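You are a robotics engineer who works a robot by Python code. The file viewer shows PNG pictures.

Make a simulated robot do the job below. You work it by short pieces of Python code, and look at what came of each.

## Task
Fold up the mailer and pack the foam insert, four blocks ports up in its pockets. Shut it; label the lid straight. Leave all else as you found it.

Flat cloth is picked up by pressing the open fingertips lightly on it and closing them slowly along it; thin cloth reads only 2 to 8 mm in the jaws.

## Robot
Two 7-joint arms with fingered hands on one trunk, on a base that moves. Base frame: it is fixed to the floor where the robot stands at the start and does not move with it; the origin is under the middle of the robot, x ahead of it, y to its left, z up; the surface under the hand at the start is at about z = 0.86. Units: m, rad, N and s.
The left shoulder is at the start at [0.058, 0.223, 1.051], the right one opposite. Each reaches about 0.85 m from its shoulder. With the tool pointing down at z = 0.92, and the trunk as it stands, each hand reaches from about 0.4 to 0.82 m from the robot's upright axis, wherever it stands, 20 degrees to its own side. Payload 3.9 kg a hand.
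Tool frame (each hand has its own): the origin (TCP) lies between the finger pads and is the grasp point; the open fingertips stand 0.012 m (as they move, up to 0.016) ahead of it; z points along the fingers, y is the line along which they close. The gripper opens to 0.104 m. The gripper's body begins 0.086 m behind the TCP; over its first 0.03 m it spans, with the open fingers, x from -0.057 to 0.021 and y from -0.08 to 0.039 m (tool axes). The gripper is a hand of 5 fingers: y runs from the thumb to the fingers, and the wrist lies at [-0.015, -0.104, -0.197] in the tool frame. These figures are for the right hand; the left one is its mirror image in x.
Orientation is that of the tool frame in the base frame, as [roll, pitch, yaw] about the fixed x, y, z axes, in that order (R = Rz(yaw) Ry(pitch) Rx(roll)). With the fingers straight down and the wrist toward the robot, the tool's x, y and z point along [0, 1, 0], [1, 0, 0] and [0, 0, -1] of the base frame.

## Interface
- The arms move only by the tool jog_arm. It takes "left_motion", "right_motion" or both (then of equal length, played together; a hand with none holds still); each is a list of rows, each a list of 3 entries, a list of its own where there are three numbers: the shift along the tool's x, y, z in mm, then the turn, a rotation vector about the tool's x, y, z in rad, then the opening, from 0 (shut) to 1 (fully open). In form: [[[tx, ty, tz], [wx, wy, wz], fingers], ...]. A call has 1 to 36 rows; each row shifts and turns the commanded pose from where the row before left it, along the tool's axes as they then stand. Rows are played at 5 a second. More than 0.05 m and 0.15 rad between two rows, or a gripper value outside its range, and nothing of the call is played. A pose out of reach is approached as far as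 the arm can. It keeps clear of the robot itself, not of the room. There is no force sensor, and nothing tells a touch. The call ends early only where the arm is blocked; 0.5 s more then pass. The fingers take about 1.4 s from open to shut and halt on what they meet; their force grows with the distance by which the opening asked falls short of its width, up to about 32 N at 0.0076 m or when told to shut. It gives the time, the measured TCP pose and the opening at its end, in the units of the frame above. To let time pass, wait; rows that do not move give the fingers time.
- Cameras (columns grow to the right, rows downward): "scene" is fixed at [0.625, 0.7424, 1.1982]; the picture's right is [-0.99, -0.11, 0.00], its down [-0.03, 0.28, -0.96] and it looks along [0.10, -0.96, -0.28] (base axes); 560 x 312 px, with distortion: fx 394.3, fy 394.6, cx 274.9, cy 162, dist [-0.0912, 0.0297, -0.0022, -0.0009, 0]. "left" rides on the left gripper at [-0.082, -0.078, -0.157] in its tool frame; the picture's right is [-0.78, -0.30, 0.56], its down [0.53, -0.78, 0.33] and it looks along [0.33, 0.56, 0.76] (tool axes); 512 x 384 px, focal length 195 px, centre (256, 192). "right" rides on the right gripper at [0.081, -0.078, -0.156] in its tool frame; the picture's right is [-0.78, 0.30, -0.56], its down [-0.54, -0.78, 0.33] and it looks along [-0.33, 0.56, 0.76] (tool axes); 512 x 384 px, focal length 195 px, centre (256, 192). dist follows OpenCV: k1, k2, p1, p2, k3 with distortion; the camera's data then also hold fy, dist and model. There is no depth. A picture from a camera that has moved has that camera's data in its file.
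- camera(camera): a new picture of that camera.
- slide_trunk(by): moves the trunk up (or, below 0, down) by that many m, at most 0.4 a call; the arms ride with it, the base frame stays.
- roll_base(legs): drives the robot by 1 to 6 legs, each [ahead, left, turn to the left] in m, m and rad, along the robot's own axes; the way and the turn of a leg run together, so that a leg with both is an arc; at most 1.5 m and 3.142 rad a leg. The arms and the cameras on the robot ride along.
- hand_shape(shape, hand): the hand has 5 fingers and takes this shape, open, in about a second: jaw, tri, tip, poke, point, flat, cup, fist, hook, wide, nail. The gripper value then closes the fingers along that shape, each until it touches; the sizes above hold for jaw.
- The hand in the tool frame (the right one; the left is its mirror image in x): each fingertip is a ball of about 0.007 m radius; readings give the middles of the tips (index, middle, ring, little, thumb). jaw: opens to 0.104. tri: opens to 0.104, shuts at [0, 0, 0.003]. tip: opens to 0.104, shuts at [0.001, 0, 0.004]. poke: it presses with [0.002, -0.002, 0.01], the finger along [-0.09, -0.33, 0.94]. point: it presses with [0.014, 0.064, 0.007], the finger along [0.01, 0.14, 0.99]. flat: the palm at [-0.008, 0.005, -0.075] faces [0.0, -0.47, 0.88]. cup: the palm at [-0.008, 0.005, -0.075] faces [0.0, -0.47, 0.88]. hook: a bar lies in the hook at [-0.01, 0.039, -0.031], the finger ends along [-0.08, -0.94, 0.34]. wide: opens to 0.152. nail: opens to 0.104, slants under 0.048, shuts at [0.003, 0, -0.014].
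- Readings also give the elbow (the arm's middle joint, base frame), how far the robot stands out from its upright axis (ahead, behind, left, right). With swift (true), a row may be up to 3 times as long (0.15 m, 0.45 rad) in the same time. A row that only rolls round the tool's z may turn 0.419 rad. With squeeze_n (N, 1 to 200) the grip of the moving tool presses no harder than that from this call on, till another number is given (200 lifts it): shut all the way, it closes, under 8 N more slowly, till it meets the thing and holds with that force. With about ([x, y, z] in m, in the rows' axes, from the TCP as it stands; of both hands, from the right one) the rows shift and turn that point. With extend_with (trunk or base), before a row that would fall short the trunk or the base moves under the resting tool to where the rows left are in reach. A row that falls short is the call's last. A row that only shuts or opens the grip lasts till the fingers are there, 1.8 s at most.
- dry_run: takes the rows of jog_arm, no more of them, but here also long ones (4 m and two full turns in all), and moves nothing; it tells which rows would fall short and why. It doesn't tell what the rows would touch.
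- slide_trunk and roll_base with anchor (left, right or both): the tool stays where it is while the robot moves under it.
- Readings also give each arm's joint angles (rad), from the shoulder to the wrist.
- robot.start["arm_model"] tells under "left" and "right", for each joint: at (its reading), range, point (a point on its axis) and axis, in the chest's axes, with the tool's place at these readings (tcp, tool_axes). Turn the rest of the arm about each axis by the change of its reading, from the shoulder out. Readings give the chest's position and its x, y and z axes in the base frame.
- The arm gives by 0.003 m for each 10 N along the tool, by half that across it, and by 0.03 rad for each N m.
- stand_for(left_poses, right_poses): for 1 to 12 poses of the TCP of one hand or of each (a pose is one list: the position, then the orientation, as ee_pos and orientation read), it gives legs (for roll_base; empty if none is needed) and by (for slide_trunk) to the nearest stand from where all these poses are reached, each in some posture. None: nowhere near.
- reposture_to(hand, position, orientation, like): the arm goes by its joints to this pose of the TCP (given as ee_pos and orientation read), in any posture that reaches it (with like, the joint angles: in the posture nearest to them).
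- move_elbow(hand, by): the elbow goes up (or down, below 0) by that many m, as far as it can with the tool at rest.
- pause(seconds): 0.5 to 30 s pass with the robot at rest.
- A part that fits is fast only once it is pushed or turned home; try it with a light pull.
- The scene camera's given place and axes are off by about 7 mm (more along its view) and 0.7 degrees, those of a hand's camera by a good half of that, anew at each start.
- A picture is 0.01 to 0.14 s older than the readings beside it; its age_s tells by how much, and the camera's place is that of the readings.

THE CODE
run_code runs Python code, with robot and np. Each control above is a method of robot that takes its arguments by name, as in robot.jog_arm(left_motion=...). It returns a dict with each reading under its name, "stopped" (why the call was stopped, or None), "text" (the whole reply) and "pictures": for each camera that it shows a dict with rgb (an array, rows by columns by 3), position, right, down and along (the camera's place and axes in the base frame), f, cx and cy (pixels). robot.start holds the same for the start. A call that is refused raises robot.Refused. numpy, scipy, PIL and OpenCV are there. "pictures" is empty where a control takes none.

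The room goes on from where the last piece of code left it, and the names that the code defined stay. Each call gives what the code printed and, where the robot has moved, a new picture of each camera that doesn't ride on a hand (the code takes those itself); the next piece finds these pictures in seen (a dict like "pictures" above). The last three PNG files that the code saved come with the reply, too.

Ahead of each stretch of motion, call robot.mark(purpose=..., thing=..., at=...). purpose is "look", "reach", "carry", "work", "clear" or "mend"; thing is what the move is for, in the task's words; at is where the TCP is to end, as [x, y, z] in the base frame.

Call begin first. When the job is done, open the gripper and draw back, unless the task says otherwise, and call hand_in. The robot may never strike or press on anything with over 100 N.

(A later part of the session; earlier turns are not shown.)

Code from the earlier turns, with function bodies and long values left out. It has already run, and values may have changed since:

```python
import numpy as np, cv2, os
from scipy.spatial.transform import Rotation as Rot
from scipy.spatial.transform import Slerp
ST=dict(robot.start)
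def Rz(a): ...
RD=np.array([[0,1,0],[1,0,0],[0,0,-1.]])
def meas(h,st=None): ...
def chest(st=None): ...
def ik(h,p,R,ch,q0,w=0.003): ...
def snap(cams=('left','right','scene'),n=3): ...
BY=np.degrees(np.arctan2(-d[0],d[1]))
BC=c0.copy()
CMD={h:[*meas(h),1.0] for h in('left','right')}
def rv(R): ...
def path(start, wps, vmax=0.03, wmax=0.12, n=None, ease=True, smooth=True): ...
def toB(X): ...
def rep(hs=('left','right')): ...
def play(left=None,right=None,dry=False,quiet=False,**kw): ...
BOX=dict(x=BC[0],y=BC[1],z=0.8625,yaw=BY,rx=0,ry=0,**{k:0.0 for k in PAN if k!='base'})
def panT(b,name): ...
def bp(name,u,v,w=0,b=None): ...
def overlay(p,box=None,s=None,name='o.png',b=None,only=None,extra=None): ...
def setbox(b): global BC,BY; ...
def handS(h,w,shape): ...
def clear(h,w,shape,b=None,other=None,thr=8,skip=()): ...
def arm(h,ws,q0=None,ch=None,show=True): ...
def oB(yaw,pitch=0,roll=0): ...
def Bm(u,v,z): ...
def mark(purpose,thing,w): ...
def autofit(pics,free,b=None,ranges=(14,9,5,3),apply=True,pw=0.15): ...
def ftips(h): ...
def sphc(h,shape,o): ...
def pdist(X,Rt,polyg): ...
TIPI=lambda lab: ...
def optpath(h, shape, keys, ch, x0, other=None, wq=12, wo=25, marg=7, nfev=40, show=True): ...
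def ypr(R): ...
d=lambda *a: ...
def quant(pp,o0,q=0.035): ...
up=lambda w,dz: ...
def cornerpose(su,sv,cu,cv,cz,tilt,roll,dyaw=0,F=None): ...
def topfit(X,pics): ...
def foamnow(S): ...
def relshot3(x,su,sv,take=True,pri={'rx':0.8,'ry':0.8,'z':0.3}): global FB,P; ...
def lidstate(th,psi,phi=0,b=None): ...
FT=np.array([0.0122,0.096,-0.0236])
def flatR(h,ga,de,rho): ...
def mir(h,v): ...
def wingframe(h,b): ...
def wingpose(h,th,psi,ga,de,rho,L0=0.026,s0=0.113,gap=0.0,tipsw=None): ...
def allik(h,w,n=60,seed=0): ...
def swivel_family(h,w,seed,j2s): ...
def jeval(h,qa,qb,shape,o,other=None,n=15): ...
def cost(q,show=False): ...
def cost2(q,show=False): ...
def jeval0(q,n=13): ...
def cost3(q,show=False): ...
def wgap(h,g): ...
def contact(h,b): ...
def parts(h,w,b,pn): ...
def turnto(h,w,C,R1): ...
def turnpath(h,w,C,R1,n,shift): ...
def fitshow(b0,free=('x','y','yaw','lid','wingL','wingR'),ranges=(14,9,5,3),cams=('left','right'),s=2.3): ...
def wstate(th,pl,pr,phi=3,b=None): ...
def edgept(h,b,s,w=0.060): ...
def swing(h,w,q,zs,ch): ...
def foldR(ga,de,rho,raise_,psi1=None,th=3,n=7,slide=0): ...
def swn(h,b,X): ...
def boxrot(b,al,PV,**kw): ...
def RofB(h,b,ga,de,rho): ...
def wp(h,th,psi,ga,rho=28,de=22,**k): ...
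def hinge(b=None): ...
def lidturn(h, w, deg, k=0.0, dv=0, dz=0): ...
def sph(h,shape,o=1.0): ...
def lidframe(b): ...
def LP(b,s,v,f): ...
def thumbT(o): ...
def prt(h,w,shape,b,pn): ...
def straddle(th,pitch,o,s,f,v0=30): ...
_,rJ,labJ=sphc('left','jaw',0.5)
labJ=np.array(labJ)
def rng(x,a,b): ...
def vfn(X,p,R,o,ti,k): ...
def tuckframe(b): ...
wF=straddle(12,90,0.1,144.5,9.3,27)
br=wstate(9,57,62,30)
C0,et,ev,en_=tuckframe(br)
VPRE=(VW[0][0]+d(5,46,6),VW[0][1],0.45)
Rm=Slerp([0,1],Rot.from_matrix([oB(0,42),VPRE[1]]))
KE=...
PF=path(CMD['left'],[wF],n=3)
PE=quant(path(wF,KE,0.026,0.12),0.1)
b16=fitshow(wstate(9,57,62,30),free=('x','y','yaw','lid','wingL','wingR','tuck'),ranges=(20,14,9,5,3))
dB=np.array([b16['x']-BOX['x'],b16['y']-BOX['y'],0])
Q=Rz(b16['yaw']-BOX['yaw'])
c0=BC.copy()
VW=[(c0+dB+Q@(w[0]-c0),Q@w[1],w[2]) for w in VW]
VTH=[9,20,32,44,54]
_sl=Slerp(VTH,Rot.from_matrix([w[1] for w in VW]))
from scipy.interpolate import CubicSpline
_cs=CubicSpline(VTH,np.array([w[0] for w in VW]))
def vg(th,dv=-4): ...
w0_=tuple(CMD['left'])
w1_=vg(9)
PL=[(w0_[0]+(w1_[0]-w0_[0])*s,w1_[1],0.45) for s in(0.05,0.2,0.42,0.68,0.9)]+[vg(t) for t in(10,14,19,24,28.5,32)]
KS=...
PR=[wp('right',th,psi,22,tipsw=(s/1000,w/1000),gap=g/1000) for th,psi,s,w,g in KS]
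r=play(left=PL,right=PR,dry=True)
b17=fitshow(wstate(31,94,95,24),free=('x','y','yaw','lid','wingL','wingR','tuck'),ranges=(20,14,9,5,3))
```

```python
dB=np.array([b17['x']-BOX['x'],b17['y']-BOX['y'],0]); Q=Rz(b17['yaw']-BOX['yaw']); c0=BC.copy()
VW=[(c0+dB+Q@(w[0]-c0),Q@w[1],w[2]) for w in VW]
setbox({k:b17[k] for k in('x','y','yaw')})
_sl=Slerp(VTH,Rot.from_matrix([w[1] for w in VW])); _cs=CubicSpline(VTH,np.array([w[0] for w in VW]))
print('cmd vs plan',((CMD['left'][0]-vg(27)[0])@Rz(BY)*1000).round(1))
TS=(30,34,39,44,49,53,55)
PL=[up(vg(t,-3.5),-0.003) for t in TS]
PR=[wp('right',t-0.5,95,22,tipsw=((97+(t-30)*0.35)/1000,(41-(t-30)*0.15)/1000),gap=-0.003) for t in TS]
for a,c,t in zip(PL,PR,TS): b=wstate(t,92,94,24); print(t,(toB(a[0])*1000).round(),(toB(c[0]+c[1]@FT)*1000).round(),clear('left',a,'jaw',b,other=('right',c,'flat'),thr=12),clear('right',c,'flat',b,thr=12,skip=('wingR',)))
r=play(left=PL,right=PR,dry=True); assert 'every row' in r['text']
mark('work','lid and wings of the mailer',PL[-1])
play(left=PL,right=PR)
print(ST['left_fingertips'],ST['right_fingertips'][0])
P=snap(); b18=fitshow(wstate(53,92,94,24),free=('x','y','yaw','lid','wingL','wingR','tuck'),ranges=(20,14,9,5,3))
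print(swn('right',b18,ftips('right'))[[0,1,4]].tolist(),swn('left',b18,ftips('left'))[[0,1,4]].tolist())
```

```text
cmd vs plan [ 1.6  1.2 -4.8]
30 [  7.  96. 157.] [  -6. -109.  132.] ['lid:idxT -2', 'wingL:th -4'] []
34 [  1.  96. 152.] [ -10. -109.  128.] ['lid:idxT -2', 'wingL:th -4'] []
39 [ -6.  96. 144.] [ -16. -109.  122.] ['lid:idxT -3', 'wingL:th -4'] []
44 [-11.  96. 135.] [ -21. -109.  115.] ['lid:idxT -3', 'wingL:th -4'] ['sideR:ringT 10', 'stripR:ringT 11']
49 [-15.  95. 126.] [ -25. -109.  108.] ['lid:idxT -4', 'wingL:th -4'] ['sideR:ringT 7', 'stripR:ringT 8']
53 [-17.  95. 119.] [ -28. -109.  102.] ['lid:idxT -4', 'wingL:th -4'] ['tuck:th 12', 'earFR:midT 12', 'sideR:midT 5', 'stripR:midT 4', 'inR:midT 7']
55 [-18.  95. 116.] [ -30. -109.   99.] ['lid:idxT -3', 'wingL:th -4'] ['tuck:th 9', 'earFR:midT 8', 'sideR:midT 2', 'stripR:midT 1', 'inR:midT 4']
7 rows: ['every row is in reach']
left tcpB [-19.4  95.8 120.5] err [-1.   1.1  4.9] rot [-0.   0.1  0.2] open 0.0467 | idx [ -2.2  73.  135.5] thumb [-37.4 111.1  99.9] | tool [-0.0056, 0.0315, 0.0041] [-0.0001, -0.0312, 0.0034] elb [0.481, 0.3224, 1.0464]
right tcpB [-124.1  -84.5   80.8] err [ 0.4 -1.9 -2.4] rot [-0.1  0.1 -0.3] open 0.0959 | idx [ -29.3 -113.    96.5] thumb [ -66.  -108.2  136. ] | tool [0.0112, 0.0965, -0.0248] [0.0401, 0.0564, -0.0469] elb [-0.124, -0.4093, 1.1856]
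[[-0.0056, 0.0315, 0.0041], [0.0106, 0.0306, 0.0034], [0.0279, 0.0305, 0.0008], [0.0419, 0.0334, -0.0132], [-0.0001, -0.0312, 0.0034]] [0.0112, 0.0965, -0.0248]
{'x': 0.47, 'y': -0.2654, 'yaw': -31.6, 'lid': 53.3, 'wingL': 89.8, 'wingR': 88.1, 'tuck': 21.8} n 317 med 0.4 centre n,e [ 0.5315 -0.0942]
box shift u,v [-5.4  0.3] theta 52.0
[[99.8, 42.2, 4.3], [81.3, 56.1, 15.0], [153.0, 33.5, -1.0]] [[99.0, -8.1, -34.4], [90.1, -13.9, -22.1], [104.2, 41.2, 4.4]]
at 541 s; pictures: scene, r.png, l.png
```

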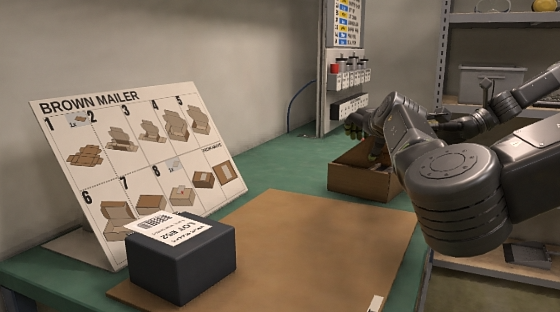

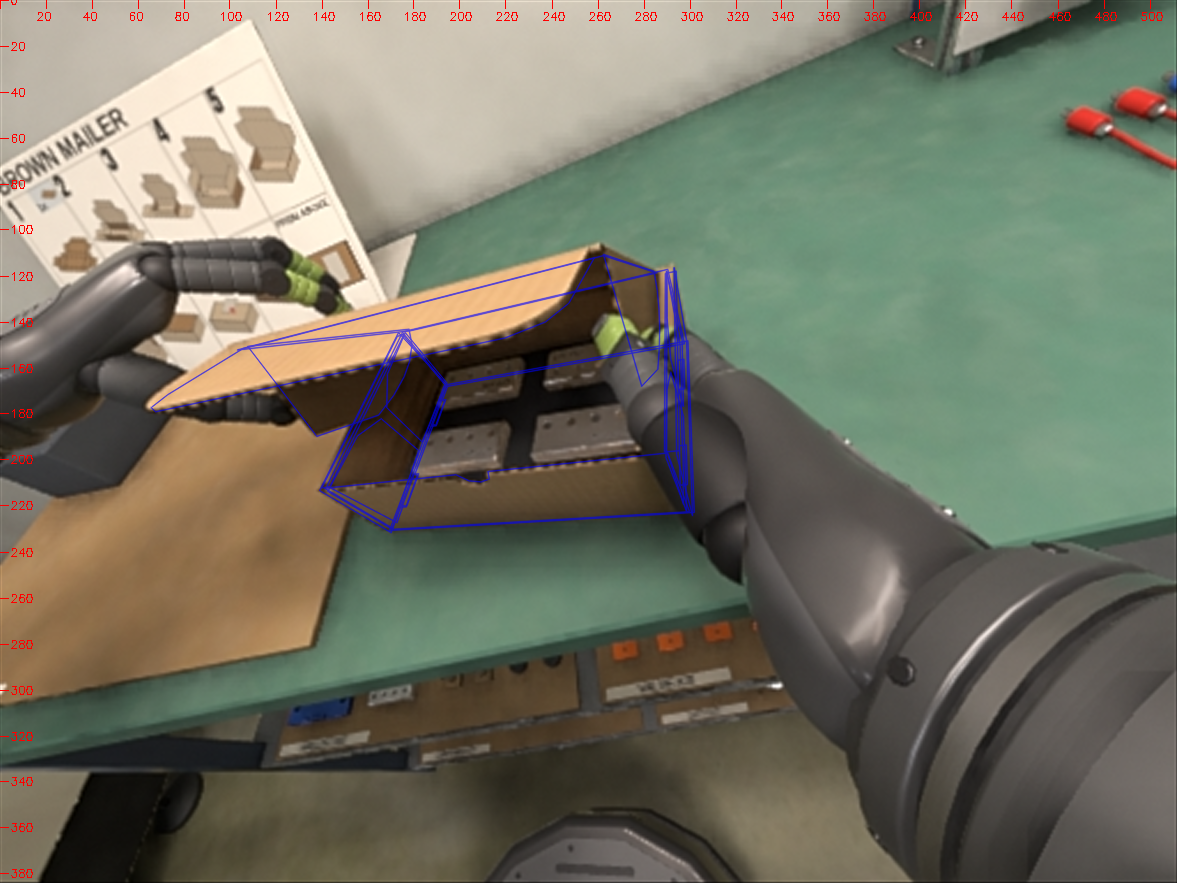

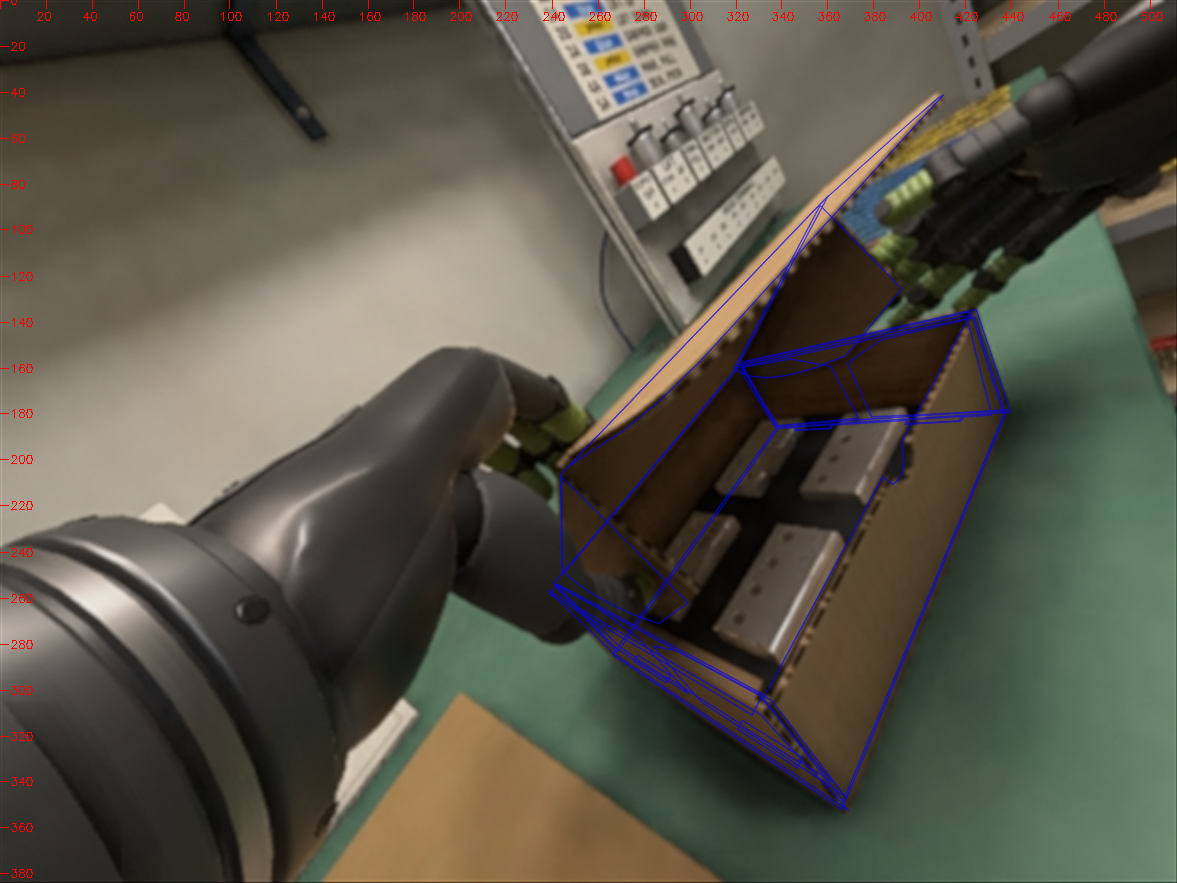

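```python
setbox({k:b18[k] for k in('x','y','yaw')}); ch=chest()
FTI=[list(labJ).index(n) for n in('idxT','midT','ringT')]
farF=np.array([not(l in('idxT','midT','ringT')) for l in labJ])
for nm in('idx','mid','ring'):
    j=[i for i,l in enumerate(labJ) if l==nm]; farF[j[:3]]=False
farT=np.array([l!='thT' for l in labJ]); farT[[i for i,l in enumerate(labJ) if l=='th'][:2]]=False
def tedge(b,r=64.5): 
    C0,et,ev,en_=tuckframe(b); return C0+et*r/1000-en_*0.00125
def tfn(X,p,R,o,ti,k):
    O2,ls,lv,lf=k['lf']; F=(X[FTI]-O2)*1000; g=-(F@lf)-8.25; res=[2*rng(g.min(),*k['gap']),0.4*rng(F[0]@ls,*k['s']),0.4*rng(F[0]@lv,*k['v'])]
    dd=pdist(X[farF],*k['Rt']['lid'])[0]-rJ[farF]*1000; res+=list(np.maximum(0,4-dd))
    if 'thumb' in k:
        e=(X[ti['thT']]-k['thumb'])@Rz(BY)*1000; res+=[2*e[0],0.1*e[1],2*e[2]]
    if 'tuck' in k['pan']:
        dd=pdist(X[farT],*k['Rt']['tuck'])[0]-rJ[farT]*1000; res+=list(np.maximum(0,3-dd))
    y=ypr(R); res+=[k.get('wy',0.05)*(y[0]-k['yaw']),k.get('wr',0.05)*y[2],k.get('wp',0.02)*(y[1]-k['pitch']),k.get('wo',0)*(o-k.get('o',1))]
    return res
def key(name,th,phi,yaw,pitch,v,gap=(0,0.5),s=(85,110),thumb=None,free=False,**kw):
    b=wstate(th,88,88,phi); k=dict(name=name,b=b,fn=tfn,lf=lidframe(b),gap=gap,s=s,v=v,yaw=yaw,pitch=pitch,**kw)
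    k['pan']=['lid']+([] if free else ['tuck']); k['obst']=['front','stripL','wingL']+(['tuck'] if free else [])
    if thumb is not None: k['thumb']=thumb(b)+d(0,(v[0]+v[1])/2+6,0)
    return k
onedge=lambda a,extra=0:(lambda b: tedge(b)+d(-np.cos(np.radians(a))*(8+extra),0,np.sin(np.radians(a))*(8+extra)))
def onface(r):
    def f(b): C0,et,ev,en_=tuckframe(b); return C0+et*r/1000-en_*0.00925
    return f
V0=(14,20)
KA=[key('A1',53,22,-48,12,(62,74),free=True,marg=9,wo=30,o=0.8,wr=0.0,wp=0.1),key('A2',53,22,-42,-12,(48,62),free=True,marg=11,wo=30,wp=0.1),key('A3',53,22,-20,-20,(30,42),free=True,marg=11,wo=30,wp=0.1),
    key('A4',53,22,-3,-18,V0,thumb=onedge(60,11),wy=0.2,wr=0.2,s=(75,115))]
KB=[key(f'B{phi}',th,phi,0,-10,V0,gap=(0,3),s=(60,115),thumb=t,wy=0.2,wr=0.2) for th,phi,t in((53,22,onedge(50)),(53.5,40,onedge(48)),(54,58,onedge(46)),(55,76,onedge(42)),(56,93,onface(58)),(57,107,onface(53)))]
KC=[key(f'C{th}',th,phi,0,5,V0,s=(70,115),thumb=t,wy=0.2,wr=0.2) for th,phi,t in((63,108,onface(43)),(69,103,onface(34)))]
keys=KA+KB+KC
x0=[]; q=np.array(ST['left_joint angles'])
for k in keys:
    R=oB(k['yaw'],k['pitch']); c=LP(k['b'],95,np.mean(k['v']),-9)-R@np.array([-0.006,0.059,0.0035]); q,ep,er=ik('left',c,R,ch,q); x0.append(np.r_[q,0.95])
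TW,TX=optpath('left','jaw',keys,ch,x0,other=('right',CMD['right'],'flat'),wq=5,wo=25,marg=7,nfev=40)
for k,w in zip(keys,TW):
    X,r,lab=handS('left',w,'jaw'); ti=TIPI(lab); O2,ls,lv,lf=k['lf']
    print(k['name'],'thumb',(toB(X[ti['thT']])*1000).round(),'fing',((X[FTI]-O2)@np.array([ls,lv,lf]).T*1000).round().tolist())
```

```text
A1 ypr [-33.   2. -11.] o 0.86 idx [  2.  62. 137.] q [ 1.4  0.4 -1.3  1.6  1.2 -1.1  0.6] ['lid:idxT 1']
A2 ypr [-30. -10.  -9.] o 0.95 idx [  7.  61. 120.] q [ 1.5  0.2 -1.3  1.4  1.3 -1.3  0.6] ['lid:midT -7']
A3 ypr [-11. -27.  -7.] o 0.98 idx [ -5.  42. 142.] q [ 1.6 -0.  -1.3  1.1  1.4 -1.6  0.8] ['lid:midT 1']
A4 ypr [ -3. -24.  -3.] o 0.97 idx [ -8.  14. 145.] q [ 1.6 -0.1 -1.4  1.1  1.3 -1.6  1.1] ['lid:midT 1']
B22 ypr [  1. -19.  -5.] o 0.95 idx [ -1.  19. 144.] q [ 1.6 -0.1 -1.4  1.2  1.3 -1.6  1.2] ['lid:midT 3', 'tuck:th -0']
B40 ypr [ -0. -12.  -0.] o 0.96 idx [  1.  17. 136.] q [ 1.6 -0.1 -1.4  1.3  1.1 -1.6  1.3] ['lid:midT -0', 'tuck:th -0']
B58 ypr [-0. -4.  2.] o 0.98 idx [  7.  14. 130.] q [ 1.6 -0.1 -1.5  1.4  1.  -1.6  1.3] ['lid:idxT -0', 'tuck:th -0']
B76 ypr [-1.  2.  3.] o 0.97 idx [ 16.  14. 121.] q [ 1.6 -0.1 -1.5  1.5  0.8 -1.6  1.4] ['lid:idxT -0', 'tuck:th -0']
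B93 ypr [-10.   4.  -2.] o 0.94 idx [ 26.  13. 113.] q [ 1.5  0.1 -1.5  1.5  0.8 -1.4  1.3] ['lid:idxT -0', 'tuck:th -0']
B107 ypr [-2.  4.  1.] o 0.85 idx [ 32.  14. 108.] q [ 1.5 -0.  -1.5  1.4  0.8 -1.4  1.4] ['lid:idxT -0', 'tuck:th -0']
C63 ypr [-1.  8. -1.] o 0.76 idx [ 22.  16. 107.] q [ 1.5 -0.  -1.6  1.5  0.7 -1.4  1.5] ['lid:midT 1', 'tuck:th -0']
C69 ypr [-1.  8. -2.] o 0.75 idx [ 17.  17. 102.] q [ 1.5 -0.  -1.6  1.5  0.7 -1.4  1.5] ['lid:midT 1', 'tuck:th -0']
cost 573.4
A1 thumb [-83. 124. 133.] fing [[102.0, 62.0, -9.0], [93.0, 76.0, -11.0], [85.0, 90.0, -18.0]]
A2 thumb [-85. 125. 140.] fing [[88.0, 61.0, 2.0], [79.0, 76.0, -1.0], [72.0, 90.0, -8.0]]
A3 thumb [-103.   75.  195.] fing [[111.0, 42.0, -9.0], [107.0, 59.0, -9.0], [102.0, 75.0, -13.0]]
A4 thumb [-113.   27.  193.] fing [[115.0, 14.0, -9.0], [114.0, 31.0, -9.0], [113.0, 48.0, -13.0]]
B22 thumb [-108.   27.  182.] fing [[109.0, 19.0, -13.0], [108.0, 36.0, -11.0], [107.0, 53.0, -14.0]]
B40 thumb [-112.   23.  160.] fing [[103.0, 17.0, -9.0], [102.0, 34.0, -8.0], [103.0, 51.0, -12.0]]
B58 thumb [-109.   20.  139.] fing [[93.0, 14.0, -8.0], [93.0, 31.0, -8.0], [95.0, 48.0, -13.0]]
B76 thumb [-100.   22.  118.] fing [[81.0, 14.0, -8.0], [81.0, 31.0, -9.0], [83.0, 47.0, -14.0]]
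B93 thumb [-84.  38. 107.] fing [[68.0, 13.0, -8.0], [65.0, 30.0, -9.0], [64.0, 47.0, -14.0]]
B107 thumb [-71.  23. 101.] fing [[60.0, 14.0, -8.0], [59.0, 31.0, -8.0], [60.0, 48.0, -12.0]]
C63 thumb [-71.  23.  95.] fing [[67.0, 16.0, -9.0], [67.0, 33.0, -9.0], [68.0, 50.0, -12.0]]
C69 thumb [-75.  24.  89.] fing [[70.0, 17.0, -10.0], [69.0, 34.0, -9.0], [70.0, 51.0, -12.0]]
at 541 s; pictures: none, as the robot has not moved
```

```python
def onlid(R,o,s,v,th=53,gap=0.0):
    # pose with the nearest fingertip on the lid's top, the index at s,v
    b=wstate(th,88,88,22); O2,ls,lv,lf=lidframe(b); C=sphc('left','jaw',o)[0]
    p=LP(b,s,v,-8.25)-R@C[FTI[0]]; g=-((p+C[FTI]@R.T-O2)@lf)*1000-8.25
    return (p+lf*(g.min()-gap)/1000,R,o)
print(ypr(CMD['left'][1]).round(),ypr(meas('left')[1]).round())
def Rypr(y,p,r): return Rz(BY)@Rot.from_euler('ZXY',[y,r,-p],degrees=True).as_matrix()@RD
print(np.abs(Rypr(*ypr(CMD['left'][1]))-CMD['left'][1]).max())
y0=ypr(CMD['left'][1])
KP=[onlid(Rypr(y0[0]-4,24,-4),0.6,100,71,gap=-2),onlid(Rypr(-50,6,-8),0.8,102,68,gap=-1),onlid(Rypr(-46,-16,-10),0.95,106,62,gap=-1),onlid(Rypr(-24,-27,-8),0.97,112,44,gap=-1),onlid(Rypr(-3,-24,-2),0.97,115,17,gap=-1)]
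PA=quant(path(CMD['left'],KP,0.022,0.12),0.45)
b=wstate(53,88,88,22)
for w in PA:
    X,r,lab=handS('left',w,'jaw'); print(ypr(w[1]).round(),round(w[2],2),'th',(toB(X[lab.index('thT')])*1000).round(),'idx',(toB(X[0])*1000).round(),clear('left',w,'jaw',b,other=('right',CMD['right'],'flat'),thr=12))
r=play(left=PA+TW[4:],dry=True)
```

```text
[-45.  35.  -3.] [-45.  35.  -3.]
3.3306690738754696e-16
[-45.  34.  -3.] 0.45 th [-30. 112.  96.] idx [  4.  72. 130.] ['lid:idxT -3', 'wingL:th -6']
[-46.  31.  -3.] 0.5 th [-34. 117.  97.] idx [  4.  72. 132.] ['lid:idxT -2', 'wingL:th -1']
[-48.  26.  -4.] 0.57 th [-39. 124. 101.] idx [  2.  71. 133.] ['lid:idxT -2', 'wingL:th 6']
[-49.  20.  -5.] 0.65 th [-46. 132. 107.] idx [  2.  71. 134.] ['lid:idxT -2']
[-50.  14.  -6.] 0.72 th [-52. 139. 114.] idx [  1.  70. 135.] ['lid:idxT -1']
[-50.   7.  -8.] 0.79 th [-57. 145. 123.] idx [  1.  69. 135.] ['lid:idxT -1']
[-49.   1.  -9.] 0.84 th [-61. 147. 135.] idx [  1.  67. 136.] ['lid:idxT -0']
[-48.  -6.  -9.] 0.88 th [-65. 149. 148.] idx [  0.  65. 138.] ['lid:idxT 0']
[-47. -12. -10.] 0.93 th [-68. 149. 162.] idx [ -1.  63. 138.] ['lid:idxT 0']
[-43. -17. -10.] 0.97 th [-74. 146. 173.] idx [ -1.  61. 139.] ['lid:idxT 0']
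[-37. -21. -10.] 0.97 th [-81. 133. 181.] idx [ -2.  58. 141.] ['lid:idxT 1']
[-31. -24.  -9.] 0.97 th [-89. 116. 188.] idx [ -4.  51. 142.] ['lid:idxT 1']
[-24. -27.  -8.] 0.97 th [-95.  99. 193.] idx [ -7.  44. 142.] ['lid:idxT -1', 'tuck:th 11']
[-18. -26.  -6.] 0.97 th [-102.   81.  193.] idx [ -7.  38. 142.] ['lid:idxT -1', 'tuck:th 9']
[-12. -26.  -4.] 0.97 th [-108.   62.  193.] idx [ -8.  30. 142.] ['lid:idxT -1', 'tuck:th 9']
[ -7. -25.  -3.] 0.97 th [-111.   45.  192.] idx [ -8.  23. 143.] ['lid:idxT -1', 'tuck:th 10']
[ -4. -24.  -2.] 0.97 th [-113.   34.  192.] idx [ -9.  19. 143.] ['lid:midT -1', 'tuck:th 10']
[ -3. -24.  -2.] 0.97 th [-114.   30.  191.] idx [ -9.  17. 144.] ['lid:midT -1', 'tuck:th 10']
26 rows: ['every row is in reach']
at 541 s; pictures: scene
```

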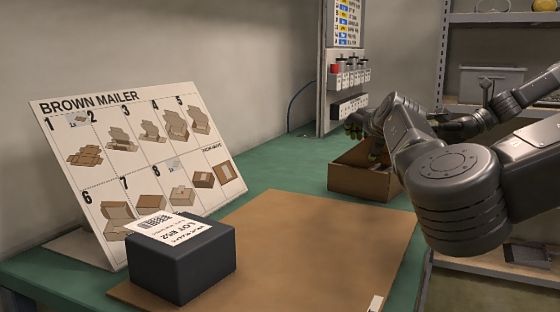

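```python
mark('reach','tuck flap of the lid',PA[-1])
play(left=PA); rep(['right'])
print(ST['left_fingertips'])
P=snap(); b19=fitshow(wstate(52,88,88,22),free=('x','y','yaw','lid','tuck'),ranges=(14,9,5,3))
O2,ls,lv,lf=lidframe(b19); print('fingers s,v,f',((ftips('left')-O2)@np.array([ls,lv,lf]).T*1000).round(1).tolist(),'edge',(toB(tedge(b19))*1000).round(1))
```

```text
left tcpB [-59.4  27.1 172.9] err [0.4 0.5 3. ] rot [ 0.1 -0.2  0. ] open 0.0957 | idx [ -8.6  16.9 146.4] thumb [-113.8   30.4  194.2] | tool [-0.0067, 0.0577, 0.0036] [-0.0002, -0.0585, 0.0026] elb [0.4458, 0.1215, 1.2448]
right tcpB [-120.3  -81.4   81.3] err [ 0.7 -1.4 -1.9] rot [-0.2  0.  -0.3] open 0.0001 | idx [ -26.2 -112.1   97.3] thumb [ -62.9 -106.5  136.7] | tool [0.0112, 0.0965, -0.0248] [0.0401, 0.0564, -0.0469] elb [-0.1211, -0.4109, 1.1869]
[[-0.0067, 0.0577, 0.0036], [0.0106, 0.0575, 0.0034], [0.0279, 0.058, 0.0004], [0.0431, 0.0547, -0.0184], [-0.0002, -0.0585, 0.0026]]
{'x': 0.4692, 'y': -0.2622, 'yaw': -30.7, 'lid': 52.5, 'tuck': 23.6} n 170 med 0.47 centre n,e [ 0.5297 -0.0915]
box shift u,v [-2.3  2.2] theta 51.2
fingers s,v,f [[114.5, 14.7, -8.2], [113.5, 32.0, -8.6], [112.6, 49.2, -11.9], [119.5, 64.7, -29.5], [226.3, 29.9, 20.5]] edge [-102.6    0.7  180.2]
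at 545 s; pictures: scene, r.png, l.png
```

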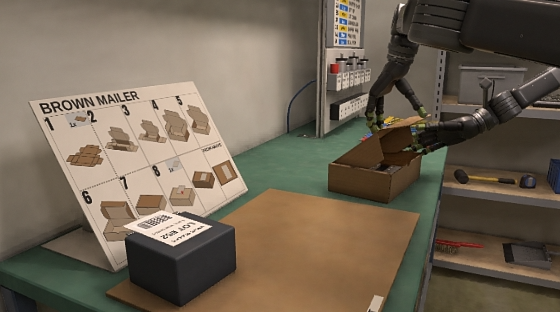

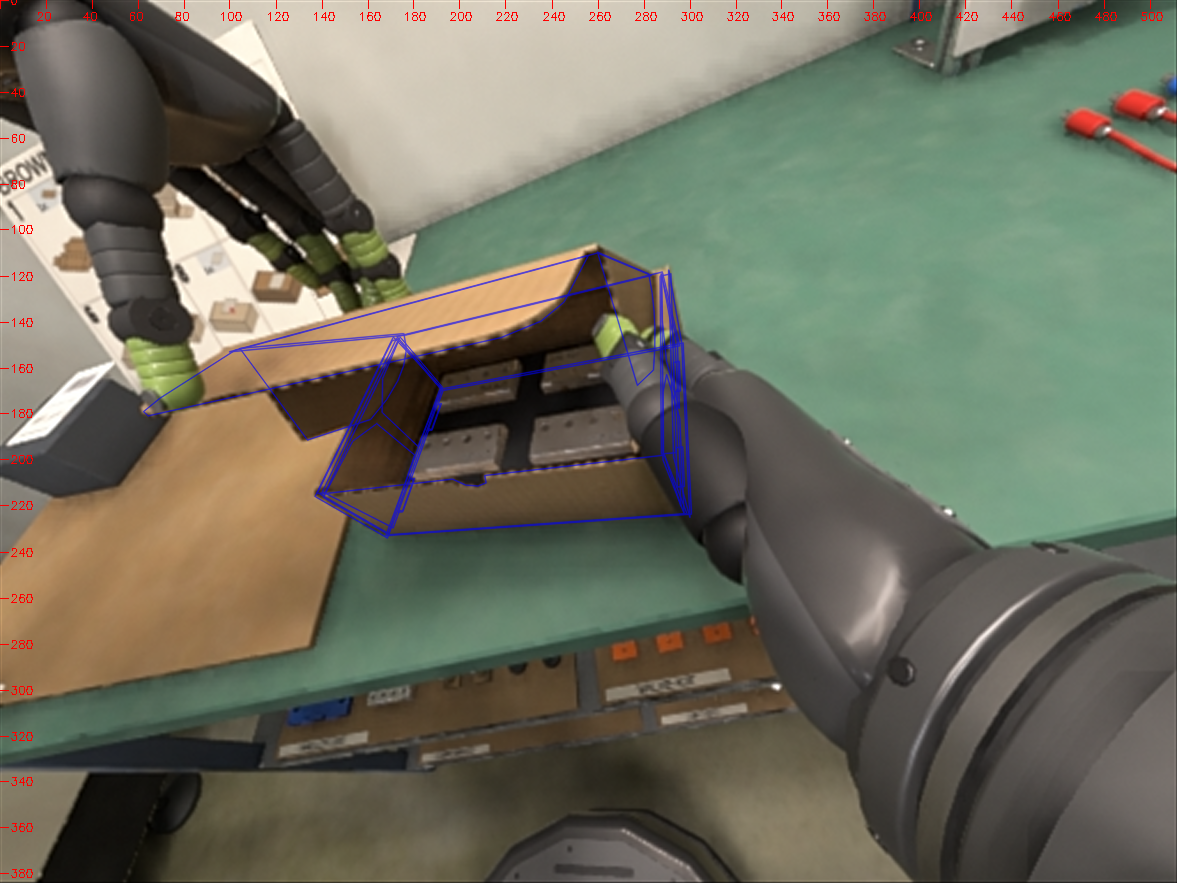

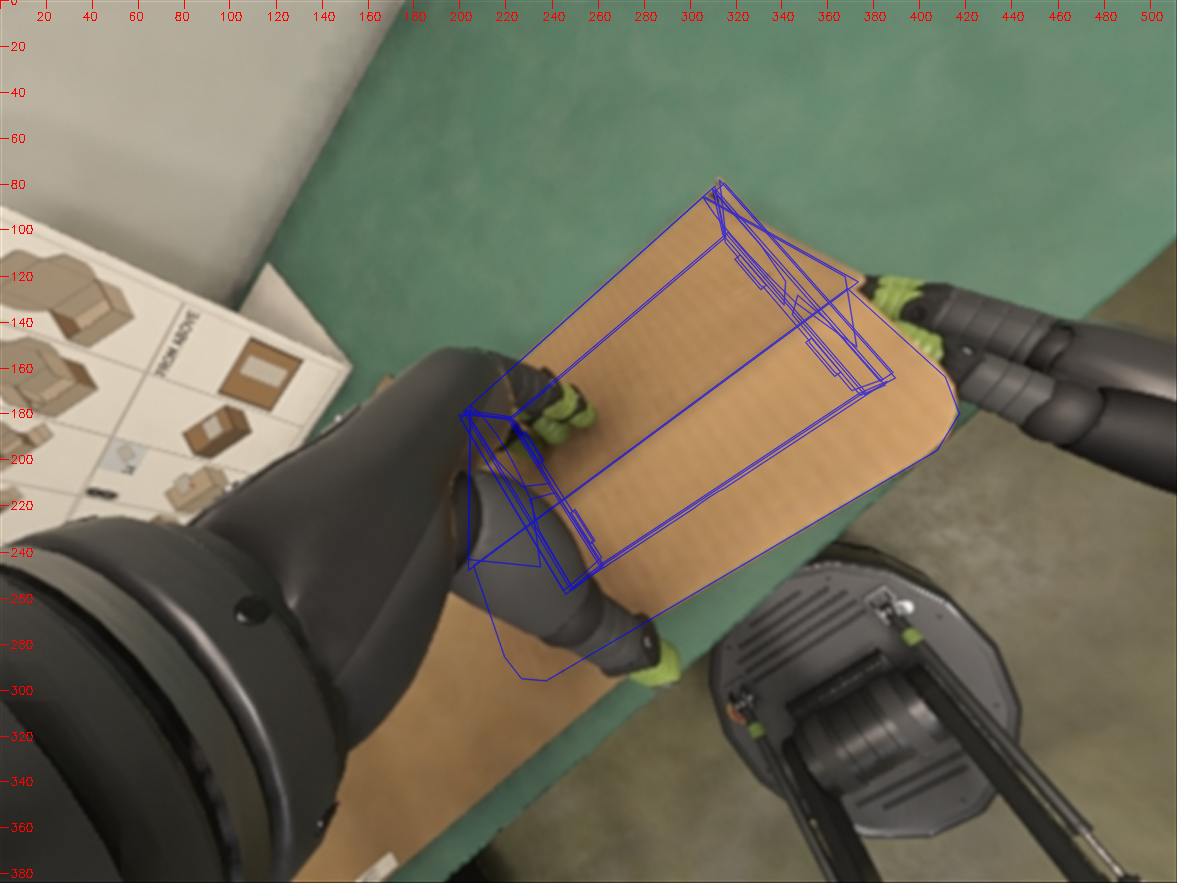

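```python
setbox({k:b19[k] for k in('x','y','yaw')})
from scipy.optimize import brentq
EB=d(0.4,0.5,2.8)
def tuckpose(th,phi,tf,o,gap=0.0,v=27,yaw=0):
    b=wstate(th,88,88,phi); T=tf(b)+d(0,v,0); C=sphc('left','jaw',o)[0]; O2,ls,lv,lf=lidframe(b)
    def g(pt):
        R=oB(yaw,pt); p=T-R@thumbT(o); return (-((p+C[FTI]@R.T-O2)@lf)*1000-8.25).min()-gap
    pt=brentq(g,-50,45); R=oB(yaw,pt); return (T-R@thumbT(o)-EB,R,o)
KS=[(51.5,23,onedge(52,3)),(51.5,25,onedge(50)),(51.5,32,onedge(49,-0.5)),(52,41,onedge(48,-0.5)),(52,50,onedge(47,-0.5)),(52.5,58,onedge(46,-0.5))]
PB=[tuckpose(th,phi,tf,0.97,gap=0.5) for th,phi,tf in KS]
for (th,phi,_),w in zip(KS,PB):
    w2=(w[0]+EB,w[1],w[2]); X,r,lab=handS('left',w2,'jaw'); print(phi,ypr(w[1]).round(),(toB(X[lab.index('thT')])*1000).round(1),(toB(X[0])*1000).round(),clear('left',w2,'jaw',wstate(th,88,88,phi),other=('right',CMD['right'],'flat'),thr=12),clear('right',CMD['right'],'flat',wstate(th,88,88,phi),thr=10,skip=('wingR','sideR','stripR','inR','earFR')))
r=play(left=PB,dry=True); assert 'every row' in r['text']
mark('work','tuck flap of the lid',PB[-1])
play(left=PB); rep(['right'])
print(ST['left_fingertips'])
P=snap(); b20=fitshow(wstate(53,88,88,56),free=('x','y','yaw','lid','tuck'),ranges=(14,9,5,3))
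O2,ls,lv,lf=lidframe(b20); print('fingers s,v,f',((ftips('left')-O2)@np.array([ls,lv,lf]).T*1000).round(1).tolist(),'edge',(toB(tedge(b20))*1000).round(1))
```

```text
23 [ -0. -23.   0.] [-107.5   27.   188.4] [ -1.  21. 143.] ['lid:midT 0', 'tuck:th 3'] []
25 [ -0. -21.   0.] [-106.5   27.   183.7] [  1.  21. 141.] ['lid:midT 0', 'tuck:th -0'] []
32 [ -0. -17.   0.] [-107.8   27.   175.5] [  3.  21. 140.] ['lid:midT 1', 'tuck:th -1'] []
41 [ -0. -12.   0.] [-109.2   27.   163.7] [  4.  21. 138.] ['lid:midT 1', 'tuck:th -1'] ['tuck:th 5']
50 [-0. -8.  0.] [-108.2   27.   153.6] [  6.  21. 136.] ['lid:midT 1', 'tuck:th -1'] ['tuck:th 2']
58 [-0. -5.  0.] [-106.6   27.   143.2] [  9.  21. 133.] ['lid:midT 1', 'tuck:th -1'] ['tuck:th -2']
6 rows: ['every row is in reach']
left tcpB [-51.2  27.1 142.6] err [-2.7  0.6  4.4] rot [-0.   0.4  0.2] open 0.0961 | idx [  5.6  20.5 135.4] thumb [-112.3   27.   146.8] | tool [-0.0068, 0.0572, 0.0023] [0.0001, -0.0612, 0.001] elb [0.4585, 0.1366, 1.2262]
right tcpB [-120.5  -83.7   82.1] err [-0.5 -3.3 -1.1] rot [-0.   0.1 -0.3] open 0.0962 | idx [ -28.3 -114.8   97.9] thumb [ -63.2 -109.7  137.2] | tool [0.0117, 0.0948, -0.0243] [0.0401, 0.0564, -0.0469] elb [-0.1217, -0.4098, 1.1859]
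[[-0.0068, 0.0572, 0.0023], [0.0106, 0.0575, 0.0034], [0.0279, 0.058, 0.0004], [0.0431, 0.0547, -0.0184], [0.0001, -0.0612, 0.001]]
{'x': 0.4706, 'y': -0.2628, 'yaw': -31.0, 'lid': 55.1, 'tuck': 39.6} n 137 med 0.3 centre n,e [ 0.5312 -0.0916]
box shift u,v [1.5 0.2] theta 53.8
fingers s,v,f [[99.4, 20.3, -10.5], [98.7, 37.7, -9.6], [99.9, 55.0, -12.3], [112.5, 70.2, -26.5], [201.3, 26.2, 49.9]] edge [-105.6    0.8  153.9]
at 547 s; pictures: scene, r.png, l.png
```

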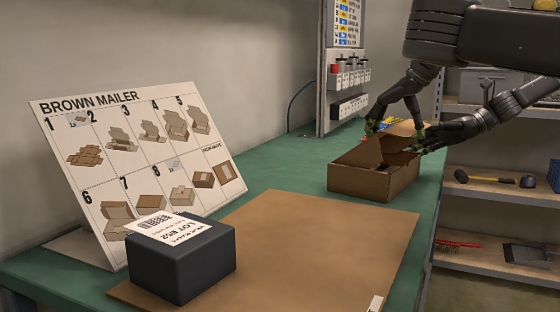

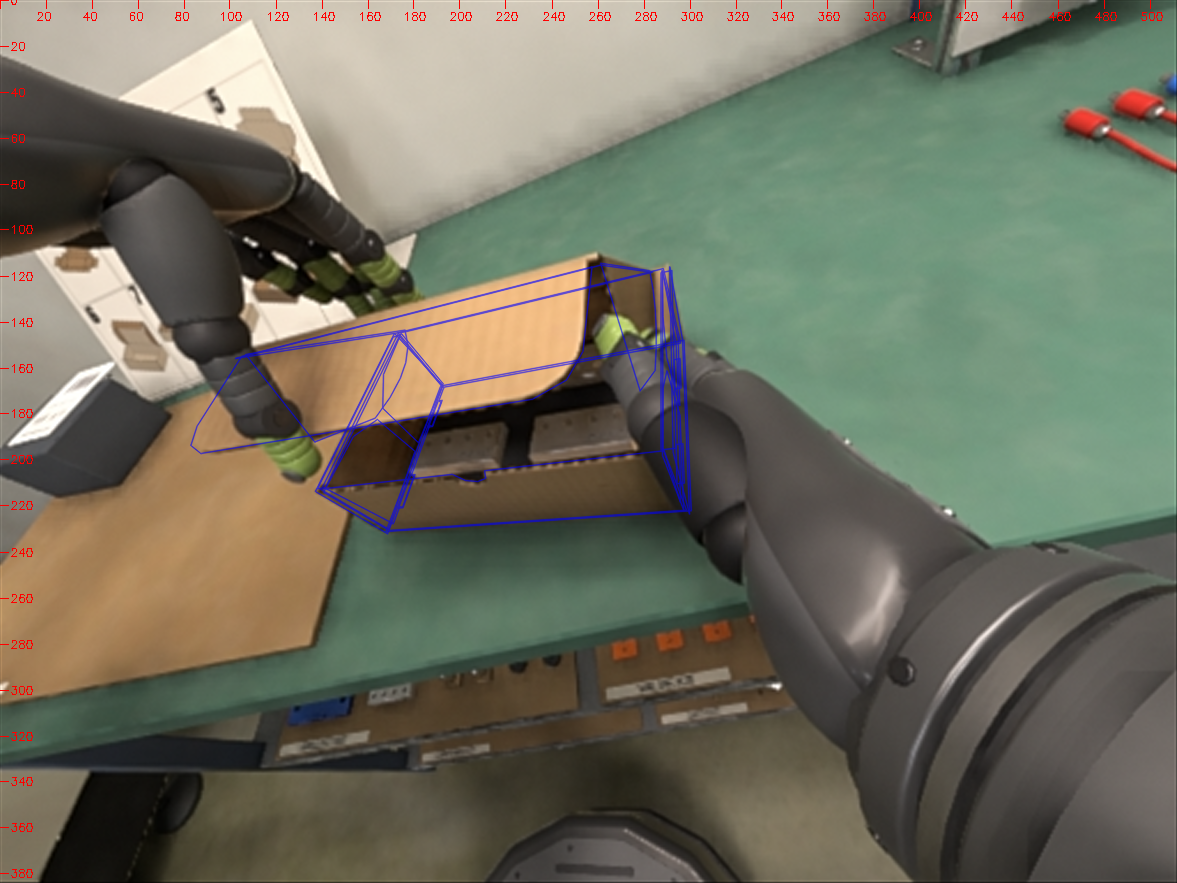

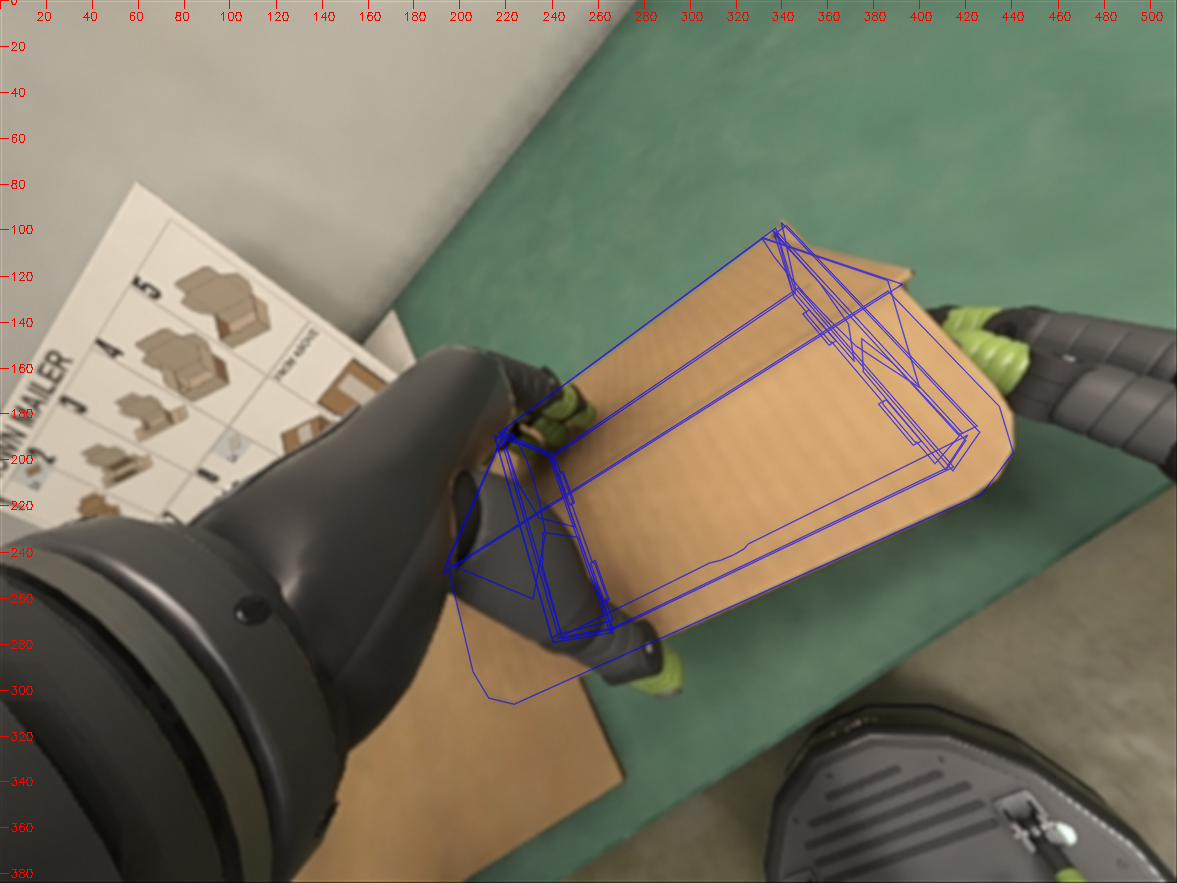

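```python
setbox({k:b20[k] for k in('x','y','yaw')})
EB=d(-2.5,0.5,3.8)
offe=lambda du,dz:(lambda b: tedge(b,62)+d(du,0,dz))
KS=[(52.5,45,offe(-10.5,-8),0.97),(52.5,52,offe(-10.5,-8),0.97),(53,61,offe(-10,-7.5),0.97),(53,71,offe(-9.5,-7),0.97),(53.5,81,offe(-9,-6),0.93),(53.5,91,offe(-8.5,-5),0.88),(54,100,offe(-8,-4),0.83),(54,107,offe(-7.5,-3),0.79)]
PB=[tuckpose(th,phi,tf,o,gap=0.0) for th,phi,tf,o in KS]
w=tuple(CMD['right']); PR=path(w,[(w[0]+d(-4,-22,3),w[1],1.0),(w[0]+d(-20,-50,22),w[1],1.0)],n=5)
print((toB(CMD['left'][0])*1000).round(1))
for i,((th,phi,_,o),w) in enumerate(zip(KS,PB)):
    w2=(w[0]+EB,w[1],w[2]); X,r,lab=handS('left',w2,'jaw'); b=wstate(th,88,88,phi); print(phi,ypr(w[1]).round(),(toB(w[0])*1000).round(1),(toB(X[lab.index('thT')])*1000).round(1),(toB(X[0])*1000).round(),clear('left',w2,'jaw',b,other=('right',PR[min(i,4)],'flat'),thr=14),clear('right',PR[min(i,4)],'flat',b,thr=8))
r=play(left=PB,right=PR,dry=True); assert 'every row' in r['text']
mark('work','tuck flap of the lid',PB[-1])
play(left=PB,right=PR)
print(ST['left_fingertips'])
P=snap(); b21=fitshow(wstate(54,88,88,103),free=('x','y','yaw','lid','tuck'),ranges=(14,9,5,3))
O2,ls,lv,lf=lidframe(b21); print('fingers s,v,f',((ftips('left')-O2)@np.array([ls,lv,lf]).T*1000).round(1).tolist(),'edge',(toB(tedge(b21))*1000).round(1))
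```

```text
[-50.1  26.  138.2]
45 [ 0. -3.  0.] [-51.7  26.5 139.8] [-112.7   27.   144.4] [  3.  21. 137.] ['lid:midT -0', 'tuck:th -3'] ['wingR:idxT 3', 'sideR:midT 7', 'stripR:midT 7']
52 [-0. -0.  0.] [-50.4  26.5 135.5] [-111.4   27.   136.9] [  5.  21. 136.] ['lid:midT 0', 'tuck:th -2'] []
61 [-0.  3.  0.] [-47.8  26.5 128.7] [-108.5   27.   126.6] [  7.  21. 132.] ['lid:midT 0', 'tuck:th -2'] []
71 [-0.  6.  0.] [-42.5  26.5 122.3] [-102.9   27.   117.6] [ 12.  21. 128.] ['lid:midT 0', 'tuck:th -1'] []
81 [-0. 10.  0.] [-38.5  26.5 116.7] [-96.2  27.  108.6] [ 14.  21. 126.] ['lid:midT 0', 'tuck:th 0'] []
91 [ 0. 12.  0.] [-33.2  26.5 112.6] [-87.6  27.  102.4] [ 17.  21. 124.] ['lid:midT 0', 'tuck:th -1'] []
100 [-0. 15.  0.] [-27.8  26.5 108.5] [-79.2  27.   96.9] [ 19.  21. 122.] ['lid:midT 0', 'tuck:th -1'] []
107 [-0. 15.  0.] [-22.5  26.5 106.3] [-71.7  27.   94.9] [ 22.  21. 119.] ['lid:midT 0', 'tuck:th -2'] []
8 rows: ['every row is in reach']
left tcpB [-23.4  25.8 112.9] err [-0.9 -0.7  6.6] rot [-0.8 -1.2  0.3] open 0.0867 | idx [ 27.1  19.9 122.6] thumb [-65.4  25.6  95.3] | tool [-0.0062, 0.0512, 0.0051] [0.0, -0.0453, 0.0049] elb [0.4648, 0.1375, 1.1993]
right tcpB [-140.5 -132.7  105.5] err [ 0.6 -1.4  0.3] rot [-0.3 -0.  -0.1] open 0.0 | idx [ -47.7 -161.3  121.7] thumb [ -83.3 -158.1  160.9] | tool [0.0126, 0.0949, -0.0228] [0.0401, 0.0564, -0.0469] elb [-0.1589, -0.3898, 1.2335]
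[[-0.0062, 0.0512, 0.0051], [0.0112, 0.0521, 0.0046], [0.0273, 0.0477, 0.0005], [0.0421, 0.0494, -0.0143], [0.0, -0.0453, 0.0049]]
{'x': 0.4731, 'y': -0.2651, 'yaw': -31.3, 'lid': 52.0, 'tuck': 99.9} n 105 med 0.41 centre n,e [ 0.5343 -0.0929]
box shift u,v [ 3.3 -0.7] theta 50.7
fingers s,v,f [[76.5, 20.8, -7.6], [76.6, 38.2, -8.5], [82.5, 54.2, -7.0], [93.9, 69.0, -16.6], [130.8, 25.9, 72.2]] edge [-67.   -0.4 107.4]
at 551 s; pictures: scene, r.png, l.png
```

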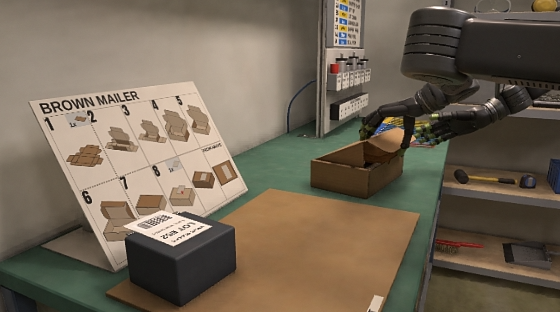

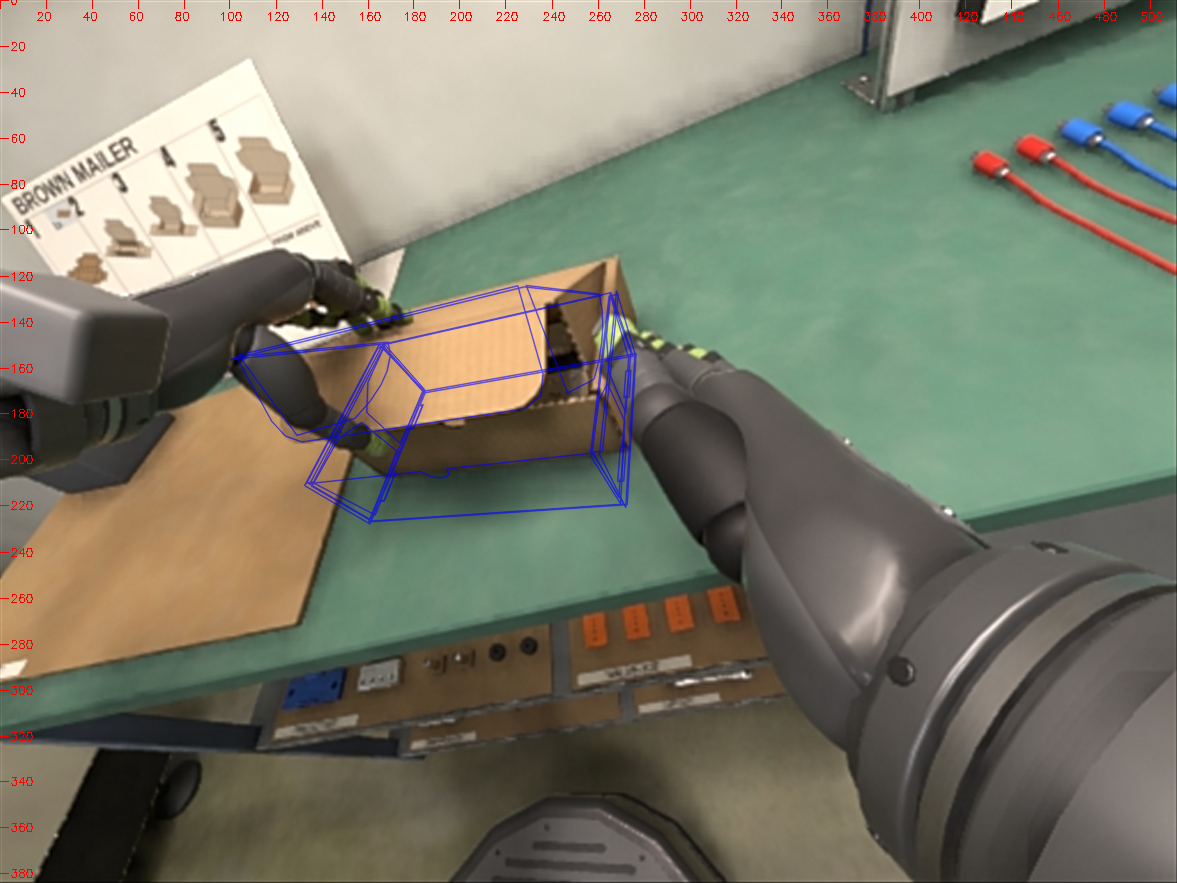

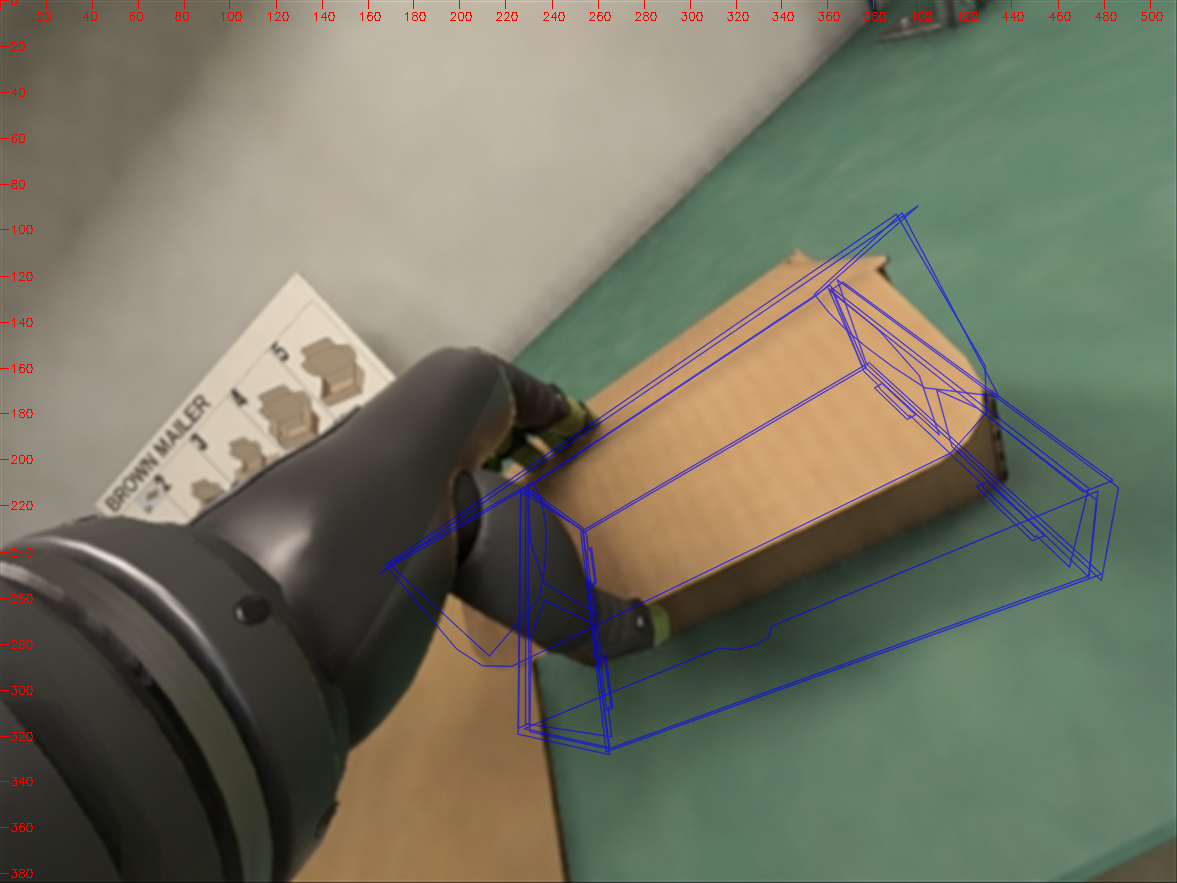

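```python
def shifted(b,du,dv,dyaw=0,**kw):
    c=np.array([b['x'],b['y'],0])+d(du,dv,0); o=dict(b); o.update(x=c[0],y=c[1],yaw=b['yaw']+dyaw); o.update(kw); return o
for du,th,phi in((35,64,55),(45,68,45),(40,60,65)):
    bb=autofit([P['left'],P['right'],P['scene']],['x','y','yaw','lid','tuck'],b=shifted(wstate(th,88,88,phi),du,0),apply=False,ranges=(16,10,6,3))
b21=fitshow(bb,free=('x','y','yaw','lid','tuck'),ranges=(6,4,2.5),cams=('left','right','scene'))
overlay(P['scene'],box=(290,90,450,220),name='s.png',s=6,b=b21)
O2,ls,lv,lf=lidframe(b21); print('fingers s,v,f',((ftips('left')-O2)@np.array([ls,lv,lf]).T*1000).round(1).tolist(),'edge',(toB(tedge(b21))*1000).round(1))
```

```text
{'x': 0.5115, 'y': -0.2878, 'yaw': -31.1, 'lid': 65.4, 'tuck': 46.5} n 219 med 0.33 centre n,e [ 0.5781 -0.1016]
{'x': 0.5116, 'y': -0.2879, 'yaw': -31.1, 'lid': 65.5, 'tuck': 46.3} n 219 med 0.29 centre n,e [ 0.5782 -0.1016]
{'x': 0.5116, 'y': -0.2879, 'yaw': -31.1, 'lid': 65.4, 'tuck': 46.5} n 220 med 0.34 centre n,e [ 0.5781 -0.1016]
{'x': 0.5116, 'y': -0.2878, 'yaw': -31.1, 'lid': 65.4, 'tuck': 46.3} n 219 med 0.27 centre n,e [ 0.5781 -0.1016]
box shift u,v [48.  -0.4] theta 64.1
fingers s,v,f [[112.8, 20.3, -5.8], [112.6, 37.7, -6.7], [118.7, 53.8, -6.7], [127.5, 68.6, -18.7], [184.2, 25.8, 59.2]] edge [-69.3  -0.2 112.1]
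at 551 s; pictures: r.png, l.png, s.png
```

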